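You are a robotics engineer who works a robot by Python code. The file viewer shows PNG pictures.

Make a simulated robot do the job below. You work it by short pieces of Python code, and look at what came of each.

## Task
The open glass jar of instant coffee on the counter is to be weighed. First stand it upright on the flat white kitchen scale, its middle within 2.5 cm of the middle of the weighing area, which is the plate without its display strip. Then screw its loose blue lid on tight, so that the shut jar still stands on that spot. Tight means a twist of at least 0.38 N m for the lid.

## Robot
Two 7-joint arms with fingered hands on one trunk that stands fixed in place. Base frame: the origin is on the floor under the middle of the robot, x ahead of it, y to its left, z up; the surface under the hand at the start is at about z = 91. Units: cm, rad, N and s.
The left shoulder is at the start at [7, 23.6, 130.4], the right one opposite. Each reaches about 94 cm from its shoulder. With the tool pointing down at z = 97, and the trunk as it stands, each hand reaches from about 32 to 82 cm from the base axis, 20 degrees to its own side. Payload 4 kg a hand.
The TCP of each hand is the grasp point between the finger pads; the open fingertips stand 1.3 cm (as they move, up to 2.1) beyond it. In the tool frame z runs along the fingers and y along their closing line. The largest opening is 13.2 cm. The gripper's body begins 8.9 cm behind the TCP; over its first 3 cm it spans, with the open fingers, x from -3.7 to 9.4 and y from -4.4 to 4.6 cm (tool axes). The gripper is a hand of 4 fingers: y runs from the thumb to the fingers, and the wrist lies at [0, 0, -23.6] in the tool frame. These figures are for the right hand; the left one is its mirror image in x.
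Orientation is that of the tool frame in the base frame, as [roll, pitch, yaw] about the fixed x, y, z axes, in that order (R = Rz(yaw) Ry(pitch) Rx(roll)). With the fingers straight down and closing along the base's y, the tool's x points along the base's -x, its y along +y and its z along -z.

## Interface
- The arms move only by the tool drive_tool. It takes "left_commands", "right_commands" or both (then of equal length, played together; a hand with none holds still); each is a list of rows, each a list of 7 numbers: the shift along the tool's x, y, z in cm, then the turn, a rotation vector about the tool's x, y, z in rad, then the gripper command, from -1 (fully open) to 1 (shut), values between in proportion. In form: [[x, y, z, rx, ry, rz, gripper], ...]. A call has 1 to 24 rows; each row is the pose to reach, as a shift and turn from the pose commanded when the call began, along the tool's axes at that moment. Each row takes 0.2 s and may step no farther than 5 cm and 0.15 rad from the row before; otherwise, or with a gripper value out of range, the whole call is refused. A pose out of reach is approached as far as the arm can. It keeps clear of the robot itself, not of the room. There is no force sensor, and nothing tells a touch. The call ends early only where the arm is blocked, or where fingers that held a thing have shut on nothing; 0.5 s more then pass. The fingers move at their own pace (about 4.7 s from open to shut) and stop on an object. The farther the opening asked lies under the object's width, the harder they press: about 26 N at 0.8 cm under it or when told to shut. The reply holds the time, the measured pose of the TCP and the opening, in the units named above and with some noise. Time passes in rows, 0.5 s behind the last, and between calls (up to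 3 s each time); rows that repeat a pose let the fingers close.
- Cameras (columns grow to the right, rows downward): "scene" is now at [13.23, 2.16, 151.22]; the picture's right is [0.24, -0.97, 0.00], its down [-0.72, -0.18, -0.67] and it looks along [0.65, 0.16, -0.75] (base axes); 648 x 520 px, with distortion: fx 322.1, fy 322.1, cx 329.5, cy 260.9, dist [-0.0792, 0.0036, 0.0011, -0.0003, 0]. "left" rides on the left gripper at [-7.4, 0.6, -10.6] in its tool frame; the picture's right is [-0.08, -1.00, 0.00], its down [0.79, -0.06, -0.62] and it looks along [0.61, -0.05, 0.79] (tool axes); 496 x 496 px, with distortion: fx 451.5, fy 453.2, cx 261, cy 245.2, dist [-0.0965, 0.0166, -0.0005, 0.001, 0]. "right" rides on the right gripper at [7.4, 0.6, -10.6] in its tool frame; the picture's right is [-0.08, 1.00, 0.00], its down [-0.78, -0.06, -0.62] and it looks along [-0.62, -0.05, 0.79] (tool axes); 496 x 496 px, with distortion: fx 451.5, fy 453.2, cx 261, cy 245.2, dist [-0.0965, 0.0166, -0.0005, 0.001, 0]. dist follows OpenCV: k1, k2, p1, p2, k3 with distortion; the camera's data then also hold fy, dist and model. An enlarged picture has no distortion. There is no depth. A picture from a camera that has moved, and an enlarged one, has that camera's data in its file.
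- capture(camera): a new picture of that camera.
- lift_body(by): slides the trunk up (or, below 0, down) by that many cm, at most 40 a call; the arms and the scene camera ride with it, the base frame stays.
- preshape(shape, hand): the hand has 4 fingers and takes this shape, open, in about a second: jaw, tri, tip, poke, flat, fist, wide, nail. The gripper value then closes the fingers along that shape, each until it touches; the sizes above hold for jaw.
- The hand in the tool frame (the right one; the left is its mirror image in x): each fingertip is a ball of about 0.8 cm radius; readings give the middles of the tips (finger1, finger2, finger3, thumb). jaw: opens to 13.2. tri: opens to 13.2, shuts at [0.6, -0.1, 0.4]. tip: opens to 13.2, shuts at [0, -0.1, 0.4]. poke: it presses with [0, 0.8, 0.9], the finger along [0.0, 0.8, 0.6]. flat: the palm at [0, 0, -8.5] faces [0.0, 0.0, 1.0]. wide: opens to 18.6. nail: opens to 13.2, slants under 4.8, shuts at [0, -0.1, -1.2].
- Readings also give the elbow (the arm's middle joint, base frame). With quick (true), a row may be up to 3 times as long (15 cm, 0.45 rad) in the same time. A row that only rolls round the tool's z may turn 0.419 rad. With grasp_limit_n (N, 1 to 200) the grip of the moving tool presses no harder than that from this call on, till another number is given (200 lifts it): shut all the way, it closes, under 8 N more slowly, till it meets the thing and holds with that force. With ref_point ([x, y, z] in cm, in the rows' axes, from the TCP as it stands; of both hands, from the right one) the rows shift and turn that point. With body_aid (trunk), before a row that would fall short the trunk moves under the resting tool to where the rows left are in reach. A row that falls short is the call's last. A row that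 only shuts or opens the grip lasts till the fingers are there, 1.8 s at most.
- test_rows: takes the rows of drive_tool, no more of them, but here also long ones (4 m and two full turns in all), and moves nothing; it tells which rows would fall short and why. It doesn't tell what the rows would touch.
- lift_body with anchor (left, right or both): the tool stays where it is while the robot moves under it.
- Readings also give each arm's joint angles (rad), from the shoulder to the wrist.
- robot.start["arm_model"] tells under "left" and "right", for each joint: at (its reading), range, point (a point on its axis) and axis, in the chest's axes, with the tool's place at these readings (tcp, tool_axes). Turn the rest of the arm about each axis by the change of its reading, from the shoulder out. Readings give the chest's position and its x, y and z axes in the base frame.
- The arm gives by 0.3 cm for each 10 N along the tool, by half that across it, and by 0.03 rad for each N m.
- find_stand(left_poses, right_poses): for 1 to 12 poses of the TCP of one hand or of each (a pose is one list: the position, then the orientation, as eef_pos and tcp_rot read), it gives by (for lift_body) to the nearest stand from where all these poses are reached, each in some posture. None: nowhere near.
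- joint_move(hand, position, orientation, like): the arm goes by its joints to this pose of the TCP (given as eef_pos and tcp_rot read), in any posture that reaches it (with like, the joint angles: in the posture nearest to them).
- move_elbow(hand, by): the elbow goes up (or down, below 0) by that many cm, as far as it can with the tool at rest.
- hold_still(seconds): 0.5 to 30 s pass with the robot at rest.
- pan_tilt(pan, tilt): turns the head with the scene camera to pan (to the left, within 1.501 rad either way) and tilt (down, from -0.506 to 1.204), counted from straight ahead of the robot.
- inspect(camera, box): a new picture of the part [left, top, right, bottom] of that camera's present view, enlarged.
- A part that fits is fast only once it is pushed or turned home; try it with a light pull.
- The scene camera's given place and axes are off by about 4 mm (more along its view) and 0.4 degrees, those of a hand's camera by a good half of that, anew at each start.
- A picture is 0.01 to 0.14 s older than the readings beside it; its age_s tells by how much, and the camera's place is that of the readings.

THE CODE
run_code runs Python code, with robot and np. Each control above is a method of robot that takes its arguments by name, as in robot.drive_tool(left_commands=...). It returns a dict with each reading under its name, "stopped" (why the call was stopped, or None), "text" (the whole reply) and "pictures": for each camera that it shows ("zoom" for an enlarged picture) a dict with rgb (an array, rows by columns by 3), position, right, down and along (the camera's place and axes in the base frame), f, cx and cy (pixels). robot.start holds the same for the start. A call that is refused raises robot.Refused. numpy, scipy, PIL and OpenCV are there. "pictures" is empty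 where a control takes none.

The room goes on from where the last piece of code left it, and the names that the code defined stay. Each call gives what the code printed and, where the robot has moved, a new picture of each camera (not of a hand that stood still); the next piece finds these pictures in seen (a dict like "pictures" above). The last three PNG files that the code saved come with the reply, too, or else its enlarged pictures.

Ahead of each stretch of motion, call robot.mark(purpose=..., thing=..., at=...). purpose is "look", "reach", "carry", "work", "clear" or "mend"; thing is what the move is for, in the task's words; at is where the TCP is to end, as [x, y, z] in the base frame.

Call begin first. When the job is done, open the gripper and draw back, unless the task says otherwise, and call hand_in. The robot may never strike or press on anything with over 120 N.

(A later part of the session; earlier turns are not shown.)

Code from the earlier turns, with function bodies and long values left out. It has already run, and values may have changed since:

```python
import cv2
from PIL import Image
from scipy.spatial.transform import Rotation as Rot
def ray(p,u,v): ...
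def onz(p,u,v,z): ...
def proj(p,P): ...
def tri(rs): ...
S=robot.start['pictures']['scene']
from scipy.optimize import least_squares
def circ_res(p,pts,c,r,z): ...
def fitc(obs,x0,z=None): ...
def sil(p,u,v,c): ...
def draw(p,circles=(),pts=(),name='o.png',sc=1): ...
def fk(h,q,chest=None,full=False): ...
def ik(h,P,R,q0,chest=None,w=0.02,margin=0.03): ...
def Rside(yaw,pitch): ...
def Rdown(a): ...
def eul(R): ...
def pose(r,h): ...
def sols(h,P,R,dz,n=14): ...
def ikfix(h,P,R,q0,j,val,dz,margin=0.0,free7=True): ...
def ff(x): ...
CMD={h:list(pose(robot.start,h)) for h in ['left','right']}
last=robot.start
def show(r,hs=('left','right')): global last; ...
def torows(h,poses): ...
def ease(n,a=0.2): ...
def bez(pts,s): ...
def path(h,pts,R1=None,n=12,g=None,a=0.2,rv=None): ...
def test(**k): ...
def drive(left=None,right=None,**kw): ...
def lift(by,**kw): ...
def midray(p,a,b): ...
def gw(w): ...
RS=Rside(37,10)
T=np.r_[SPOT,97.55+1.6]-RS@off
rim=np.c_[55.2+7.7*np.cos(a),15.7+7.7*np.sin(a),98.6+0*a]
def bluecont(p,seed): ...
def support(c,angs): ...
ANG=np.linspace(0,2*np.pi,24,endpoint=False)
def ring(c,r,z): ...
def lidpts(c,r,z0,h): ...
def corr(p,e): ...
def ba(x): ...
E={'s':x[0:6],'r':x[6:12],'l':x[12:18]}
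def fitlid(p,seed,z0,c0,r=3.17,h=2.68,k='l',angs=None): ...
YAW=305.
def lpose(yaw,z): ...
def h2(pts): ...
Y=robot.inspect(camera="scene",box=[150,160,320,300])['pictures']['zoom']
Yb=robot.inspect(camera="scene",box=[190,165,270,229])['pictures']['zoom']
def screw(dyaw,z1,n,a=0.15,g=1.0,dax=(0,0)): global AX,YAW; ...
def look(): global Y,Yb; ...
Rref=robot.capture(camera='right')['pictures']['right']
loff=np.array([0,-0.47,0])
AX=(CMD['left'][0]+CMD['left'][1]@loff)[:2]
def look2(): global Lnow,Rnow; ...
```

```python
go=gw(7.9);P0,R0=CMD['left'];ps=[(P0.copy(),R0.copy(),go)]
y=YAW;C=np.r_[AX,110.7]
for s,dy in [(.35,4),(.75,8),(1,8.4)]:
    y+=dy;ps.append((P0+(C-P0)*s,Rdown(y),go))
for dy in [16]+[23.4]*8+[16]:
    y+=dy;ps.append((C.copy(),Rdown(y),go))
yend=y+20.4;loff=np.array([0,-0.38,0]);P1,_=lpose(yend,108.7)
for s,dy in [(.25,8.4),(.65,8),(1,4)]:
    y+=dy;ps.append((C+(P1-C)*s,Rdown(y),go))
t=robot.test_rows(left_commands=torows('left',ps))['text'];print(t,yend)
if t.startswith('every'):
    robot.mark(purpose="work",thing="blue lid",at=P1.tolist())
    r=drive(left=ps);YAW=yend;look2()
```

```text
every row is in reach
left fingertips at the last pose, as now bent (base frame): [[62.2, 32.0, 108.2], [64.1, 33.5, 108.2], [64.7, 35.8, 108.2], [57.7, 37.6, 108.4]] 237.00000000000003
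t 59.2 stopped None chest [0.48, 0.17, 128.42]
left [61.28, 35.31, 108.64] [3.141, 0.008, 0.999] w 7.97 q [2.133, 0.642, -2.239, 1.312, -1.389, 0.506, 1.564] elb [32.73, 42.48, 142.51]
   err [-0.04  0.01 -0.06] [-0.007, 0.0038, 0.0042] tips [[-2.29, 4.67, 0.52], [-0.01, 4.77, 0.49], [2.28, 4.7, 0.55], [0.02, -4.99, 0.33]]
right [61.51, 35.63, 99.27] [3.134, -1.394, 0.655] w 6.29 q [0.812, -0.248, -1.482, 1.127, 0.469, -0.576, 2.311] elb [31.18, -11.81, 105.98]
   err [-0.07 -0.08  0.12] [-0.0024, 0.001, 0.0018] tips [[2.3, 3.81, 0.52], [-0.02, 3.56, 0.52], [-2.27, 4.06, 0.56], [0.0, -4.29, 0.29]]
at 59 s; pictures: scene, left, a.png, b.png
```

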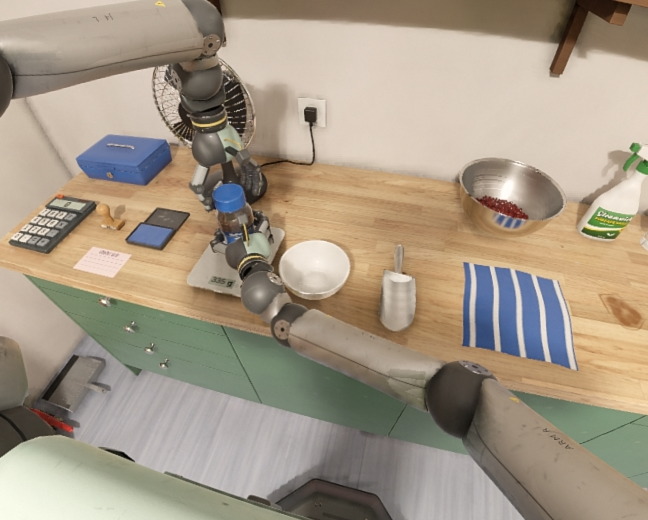

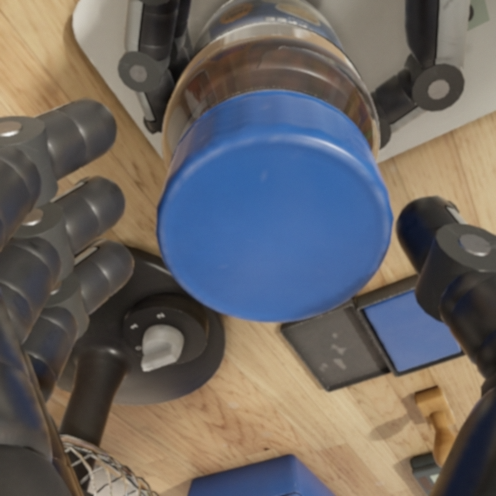

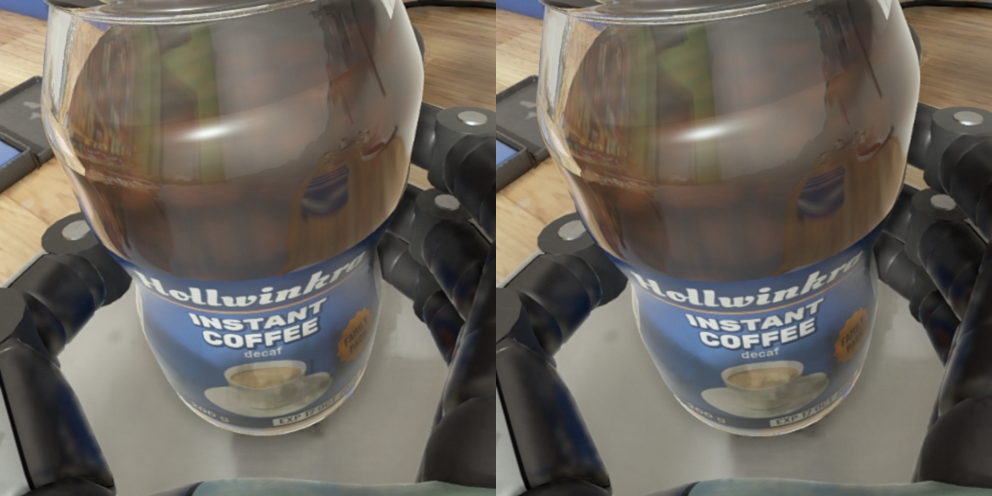

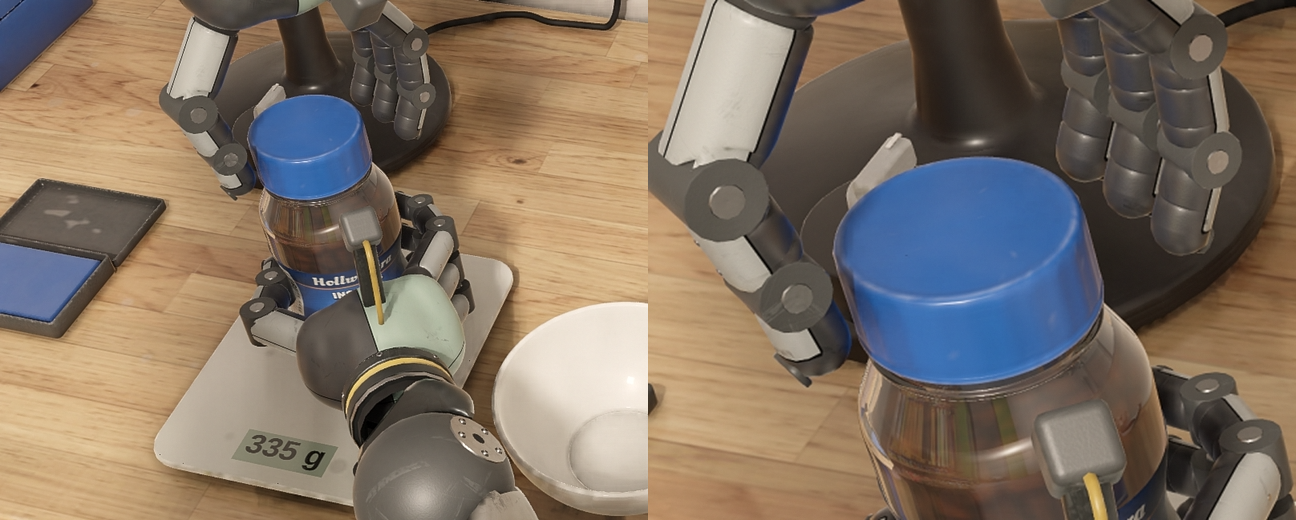

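```python
def jarshift():
    a=cv2.cvtColor(Rref['rgb'],cv2.COLOR_RGB2GRAY);b=cv2.cvtColor(robot.capture(camera='right')['pictures']['right']['rgb'],cv2.COLOR_RGB2GRAY)
    m=cv2.matchTemplate(b,a[305:362,225:305],cv2.TM_CCOEFF_NORMED);_,v,_,l=cv2.minMaxLoc(m);return l[0]-225,l[1]-305,round(v,2)
def lag(h):
    return Rot.from_matrix(pose(last,h)[1]@CMD[h][1].T).as_rotvec()[2]
r=drive(left=[(*lpose(YAW,108.7),1.0)])
Lref=robot.inspect(camera="left",box=[150,80,400,330])['pictures']['zoom']
print(lag('left'),lag('right'),jarshift())
r=screw(-45,108.58,7,a=0.2)
print(lag('left'),lag('right'),jarshift());look2()
Image.fromarray(np.hstack([Lref['rgb'],robot.inspect(camera="left",box=[150,80,400,330])['pictures']['zoom']['rgb']])).save('c.png')
```

```text
t 61.5 stopped None chest [0.47, 0.17, 128.42]
left [61.26, 35.32, 108.65] [-3.141, 0.007, 0.994] w 5.3 q [2.135, 0.644, -2.239, 1.314, -1.389, 0.506, 1.562] elb [32.73, 42.48, 142.51]
   err [-0.06  0.02 -0.05] [-0.0055, 0.0043, -0.0008] tips [[-2.27, 2.68, 0.48], [-0.06, 3.43, 0.52], [2.33, 2.71, 0.46], [-0.03, -4.23, 0.31]]
right [61.51, 35.63, 99.28] [3.134, -1.394, 0.655] w 6.29 q [0.812, -0.248, -1.482, 1.126, 0.469, -0.576, 2.311] elb [31.18, -11.81, 105.98]
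   err [-0.07 -0.08  0.13] [-0.0024, 0.001, 0.0018] tips [[2.3, 3.81, 0.52], [-0.02, 3.56, 0.52], [-2.27, 4.06, 0.56], [0.0, -4.29, 0.29]]
-0.0008397444793104577 0.001752362630955318 (1, 1, 0.97)
t 63.2 stopped None chest [0.42, 0.31, 128.4]
left [60.91, 34.96, 108.57] [3.139, -0.001, 0.247] w 5.27 q [2.197, 0.621, -2.351, 1.372, -1.295, 0.559, 0.878] elb [32.23, 41.86, 143.89]
   err [-0.17 -0.18 -0.01] [-0.0023, -0.0016, 0.0376] tips [[-2.27, 2.68, 0.48], [-0.06, 3.43, 0.52], [2.33, 2.71, 0.46], [0.05, -4.07, 0.29]]
right [61.59, 35.61, 99.16] [-3.14, -1.394, 0.607] w 6.27 q [0.808, -0.274, -1.491, 1.1, 0.511, -0.599, 2.3] elb [30.68, -11.24, 106.11]
   err [ 0.01 -0.1   0.01] [-0.0011, 0.002, -0.0372] tips [[2.3, 3.81, 0.52], [-0.05, 3.5, 0.49], [-2.26, 3.89, 0.4], [0.0, -4.23, 0.36]]
yaw 192.00000000000003
0.03755916926303841 -0.03720366248582185 (-10, 19, 0.54)
at 63 s; pictures: scene, left, a.png, b.png, c.png
```

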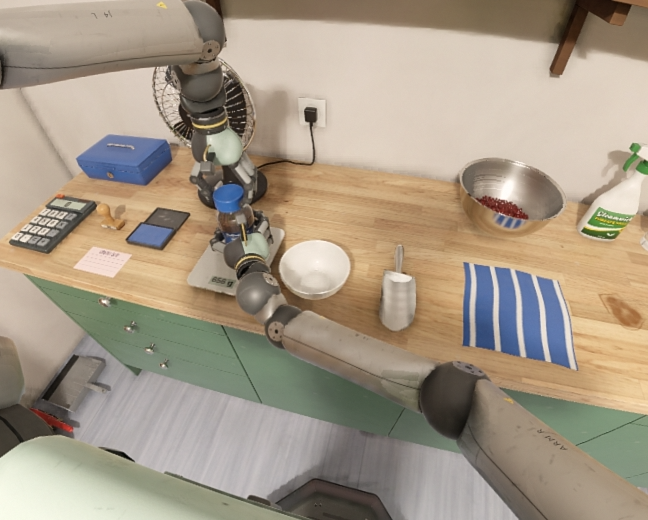

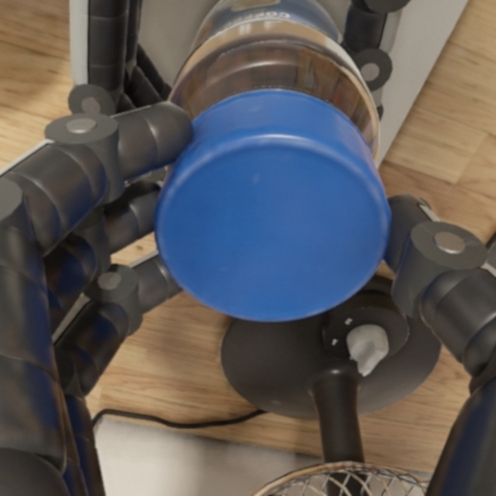

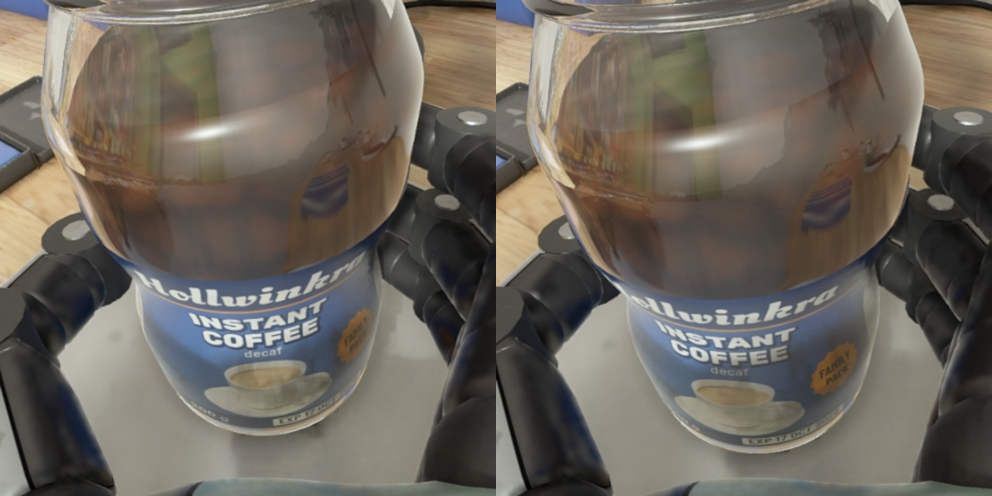

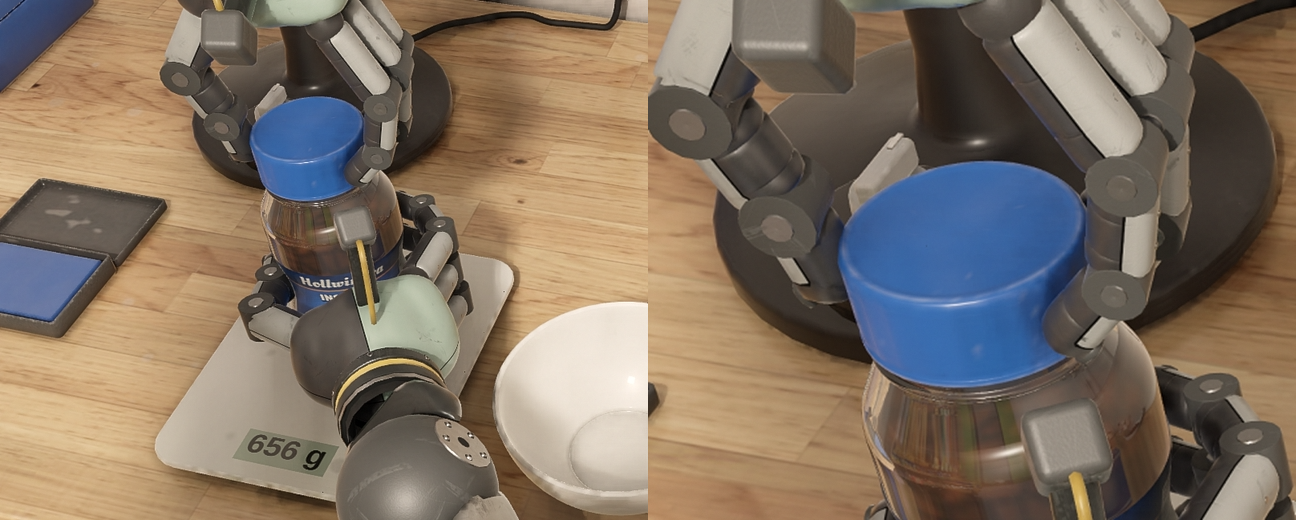

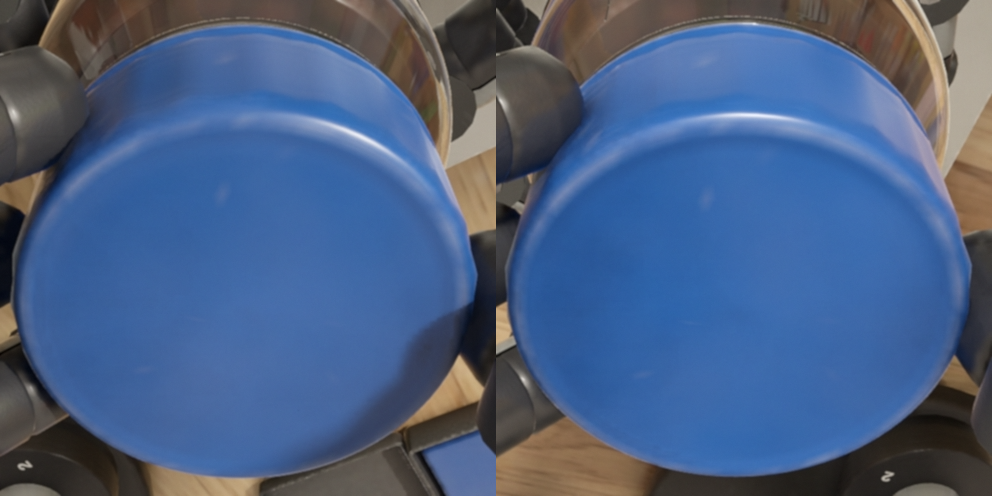

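```python
P0,R0=CMD['left'];gl=gw(9.0);gr=gw(10.6)
LE=np.array([52,42,125.])
pl=[(P0.copy(),R0.copy(),gl)]+path('left',[P0+[0,0,8],P0+[-1,0.5,14],LE],R0,n=11,g=gl,a=0.3)
d=np.r_[RS[:2,2],0]/np.linalg.norm(RS[:2,2]);RE=T-15*d+[0,-3,11]
pr=[(T,RS,1.0)]*2+[(T,RS,gr)]*9+path('right',[T-4*d+[0,0,4],T-10*d+[0,0,10],RE],RS,n=11,g=gr,a=0.3)
pl=pl+[pl[-1]]*(len(pr)-len(pl))
cl={}
for nm,o,rad in [('box',[-5,0,-12.3],1.8),('palm',[0,0,-11],4.5),('flange',[0,0,-17],4),('wrist',[0,0,-23.6],4.3),('kn',[-2.3,6.5,-4],1.3),('tip',[-2.3,6.1,.5],1.1)]:
    cl[nm]=round(min(np.linalg.norm(rim-(P+R@np.array(o)),axis=1).min()-rad for P,R,g in pr),1)
print(cl)
t=robot.test_rows(left_commands=torows('left',pl),right_commands=torows('right',pr))['text'];print(t)
if t.startswith('every'):
    robot.mark(purpose="clear",thing="shut jar of instant coffee",at=RE.tolist())
    r=drive(left=pl,right=pr);look()
```

```text
{'box': np.float64(2.7), 'palm': np.float64(2.0), 'flange': np.float64(1.7), 'wrist': np.float64(3.2), 'kn': np.float64(2.7), 'tip': np.float64(5.0)}
left hand would fall short: row 9, 10, 11, 12, 13, 14, 15, 16, 17, 18, 19, 20, 21, 22 (row 9: joint 3, 5 at its end (1 is at the shoulder); short by 1.1 cm and 0.017 rad; another posture of the arm reaches the last pose; with body_aid the robot looks for a place from which the rows are in reach)
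left fingertips at the last pose, as now bent (base frame): [[50.3, 38.9, 124.5], [52.7, 38.7, 124.5], [54.8, 39.8, 124.5], [51.1, 46.0, 124.7]]
right fingertips at the last pose, as now bent (base frame): [[52.5, 21.1, 112.3], [52.0, 21.1, 110.1], [51.9, 20.5, 107.8], [47.3, 27.2, 110.1]]
at 63 s; pictures: scene
```

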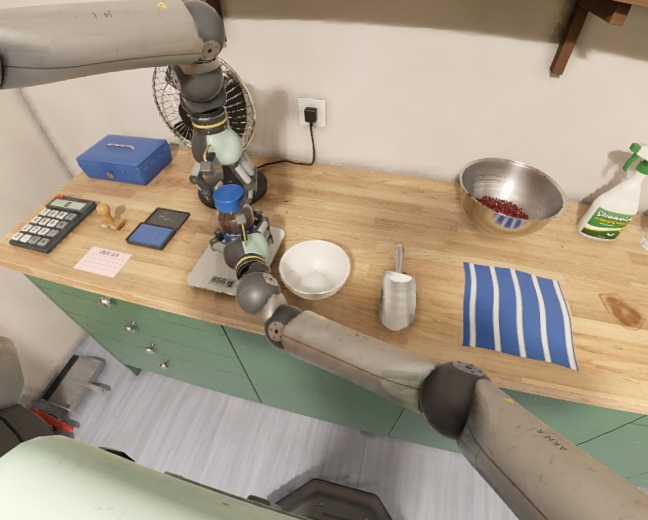

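```python
LE=np.array([56,42,125.])
pp=path('left',[P0+[0,0,8],P0+[-1,0.5,14],LE],R0,n=11,g=gl,a=0.3)
pl=[(P0.copy(),R0.copy(),gl)]
for P,R,g in pp:
    s=np.clip((P[2]-113)/12,0,1);pl.append((P,Rot.from_rotvec(np.array([0.3,-0.95,0])*0.42*s).as_matrix()@R,gl if s==0 else -1.0))
pl=pl+[pl[-1]]*(len(pr)-len(pl))
t=robot.test_rows(left_commands=torows('left',pl),right_commands=torows('right',pr))['text'];print(t)
if t.startswith('every'):
    robot.mark(purpose="clear",thing="shut jar of instant coffee",at=RE.tolist())
    r=drive(left=pl,right=pr);look()
```

```text
every row is in reach
left fingertips at the last pose, as now bent (base frame): [[54.7, 39.0, 123.5], [56.9, 38.7, 124.4], [58.8, 39.8, 125.4], [55.2, 46.0, 124.9]]
right fingertips at the last pose, as now bent (base frame): [[52.5, 21.1, 112.3], [52.0, 21.1, 110.1], [51.9, 20.5, 107.8], [47.3, 27.2, 110.1]]
t 70.0 stopped None chest [0.36, 0.17, 128.43]
left [55.99, 42.04, 125.1] [-3.104, -0.414, 0.201] w 13.2 q [2.735, 0.929, -2.381, 1.775, -1.408, 0.291, 0.873] elb [18.18, 50.06, 148.2]
   err [-0.01  0.04  0.1 ] [-0.0051, 0.0014, -0.0015] tips [[-2.32, 7.38, 0.52], [-0.03, 7.35, 0.51], [2.28, 7.42, 0.48], [-0.04, -7.62, 0.39]]
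right [49.61, 23.47, 110.19] [3.135, -1.394, 0.653] w 10.66 q [0.89, 0.075, -1.634, 1.977, 0.918, -1.044, 1.925] elb [34.1, -22.85, 106.36]
   err [ 0.01 -0.21  0.04] [-0.0023, 0.0011, 0.0007] tips [[2.31, 6.08, 0.56], [-0.04, 6.1, 0.65], [-2.32, 6.07, 0.58], [-0.01, -6.21, 0.42]]
at 70 s; pictures: scene, right, left, 129_zoom.png, 130_zoom.png
```

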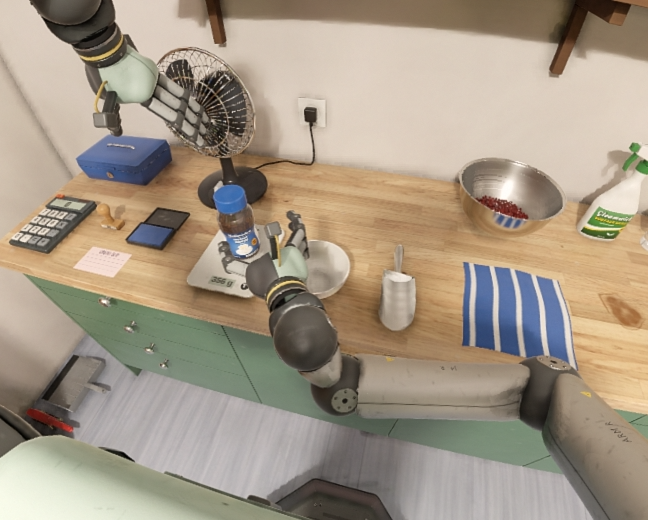

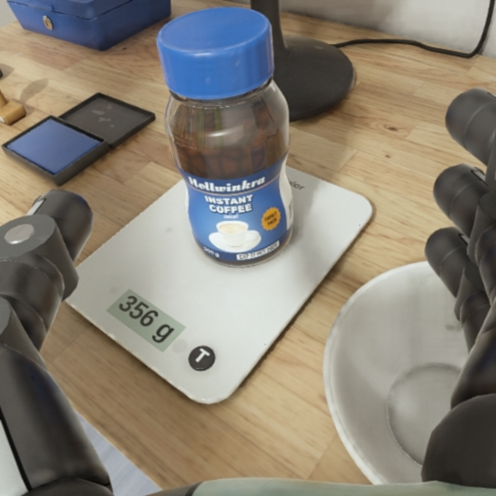

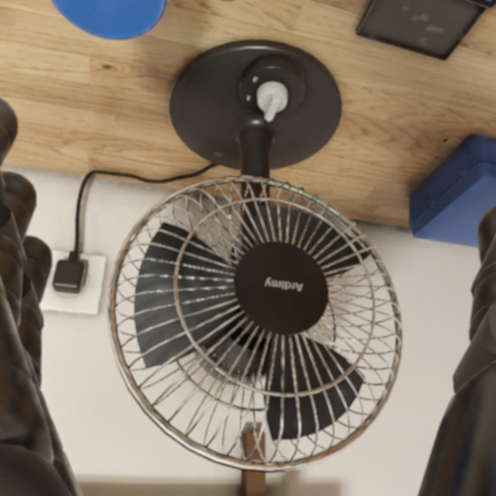

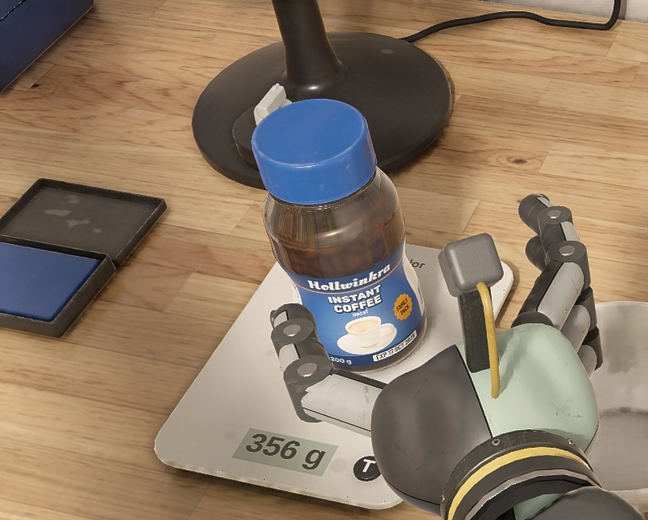

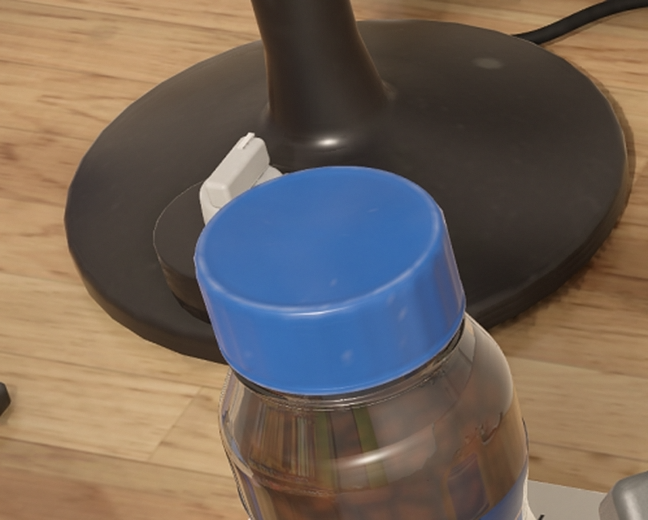

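```python
q=corr(seen['right'],E['r'])
print('jar foot',fitc([(q,[(197,243),(212,259),(240,267),(270,260),(290,242)])],[61,35,3.8],92.95))
edges={'right':[(250,375),(300,309),(360,232)],'front':[(90,322),(180,392)],'left':[(90,258),(170,190)],'back':[(300,170),(355,192)],'display far':[(128,289),(186,326)],'display near':[(106,310),(162,352)]}
for k,v in edges.items(): print(k,[onz(q,u,w,92.65)[:2] for u,w in v])
sp=support(bluecont(Yb,(330,240)),ANG)+.3;qs=corr(Yb,E['s'])
print('lid',least_squares(lambda x:support(proj(qs,lidpts(x[:2],3.19,106.5,2.68)),ANG)-sp,[61,35],loss='soft_l1').x)
Zf=robot.inspect(camera='right',box=[130,0,310,180])['pictures']['zoom'];Image.fromarray(Zf['rgb']).save('b.png')
Image.fromarray(np.hstack([S['rgb'],seen['scene']['rgb']])).save('a.png')
```

```text
jar foot (array([60.92, 35.24,  4.02]), np.float64(0.04675230963448973))
right [array([51.09, 27.26]), array([57.02, 27.36]), array([65.73, 27.34])]
front [array([47.68, 39.28]), array([47.64, 30.21])]
left [array([51.68, 44.16]), array([61.24, 44.23])]
back [array([69.71, 35.63]), array([69.69, 29.94])]
display far [array([51.33, 39.1 ]), array([51.46, 33.17])]
display near [array([49.07, 39.07]), array([49.02, 33.16])]
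lid [60.82 35.37]
at 70 s; pictures: b.png, a.png
```

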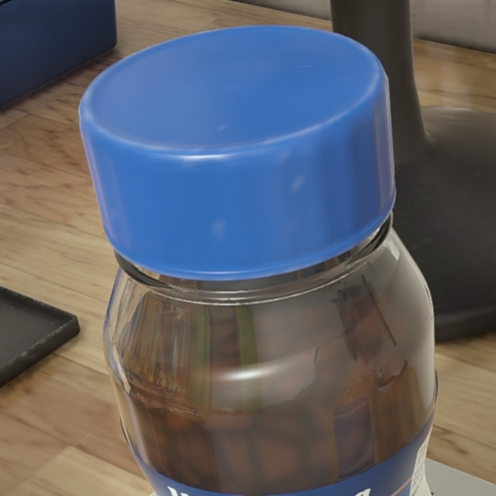

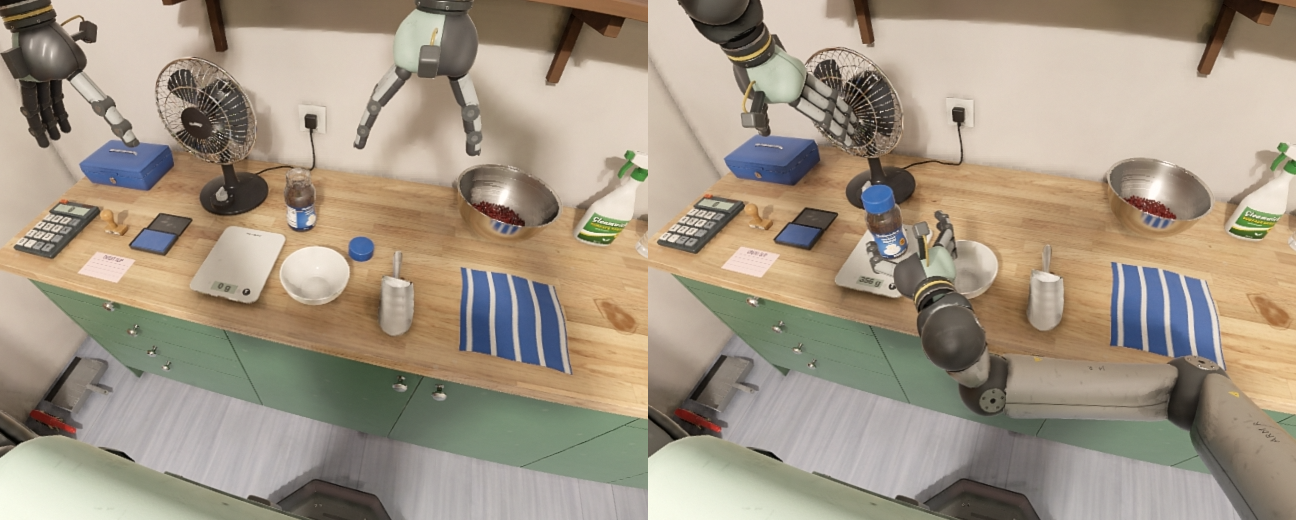

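Request:
hand_in()

```text
Handed in.
```

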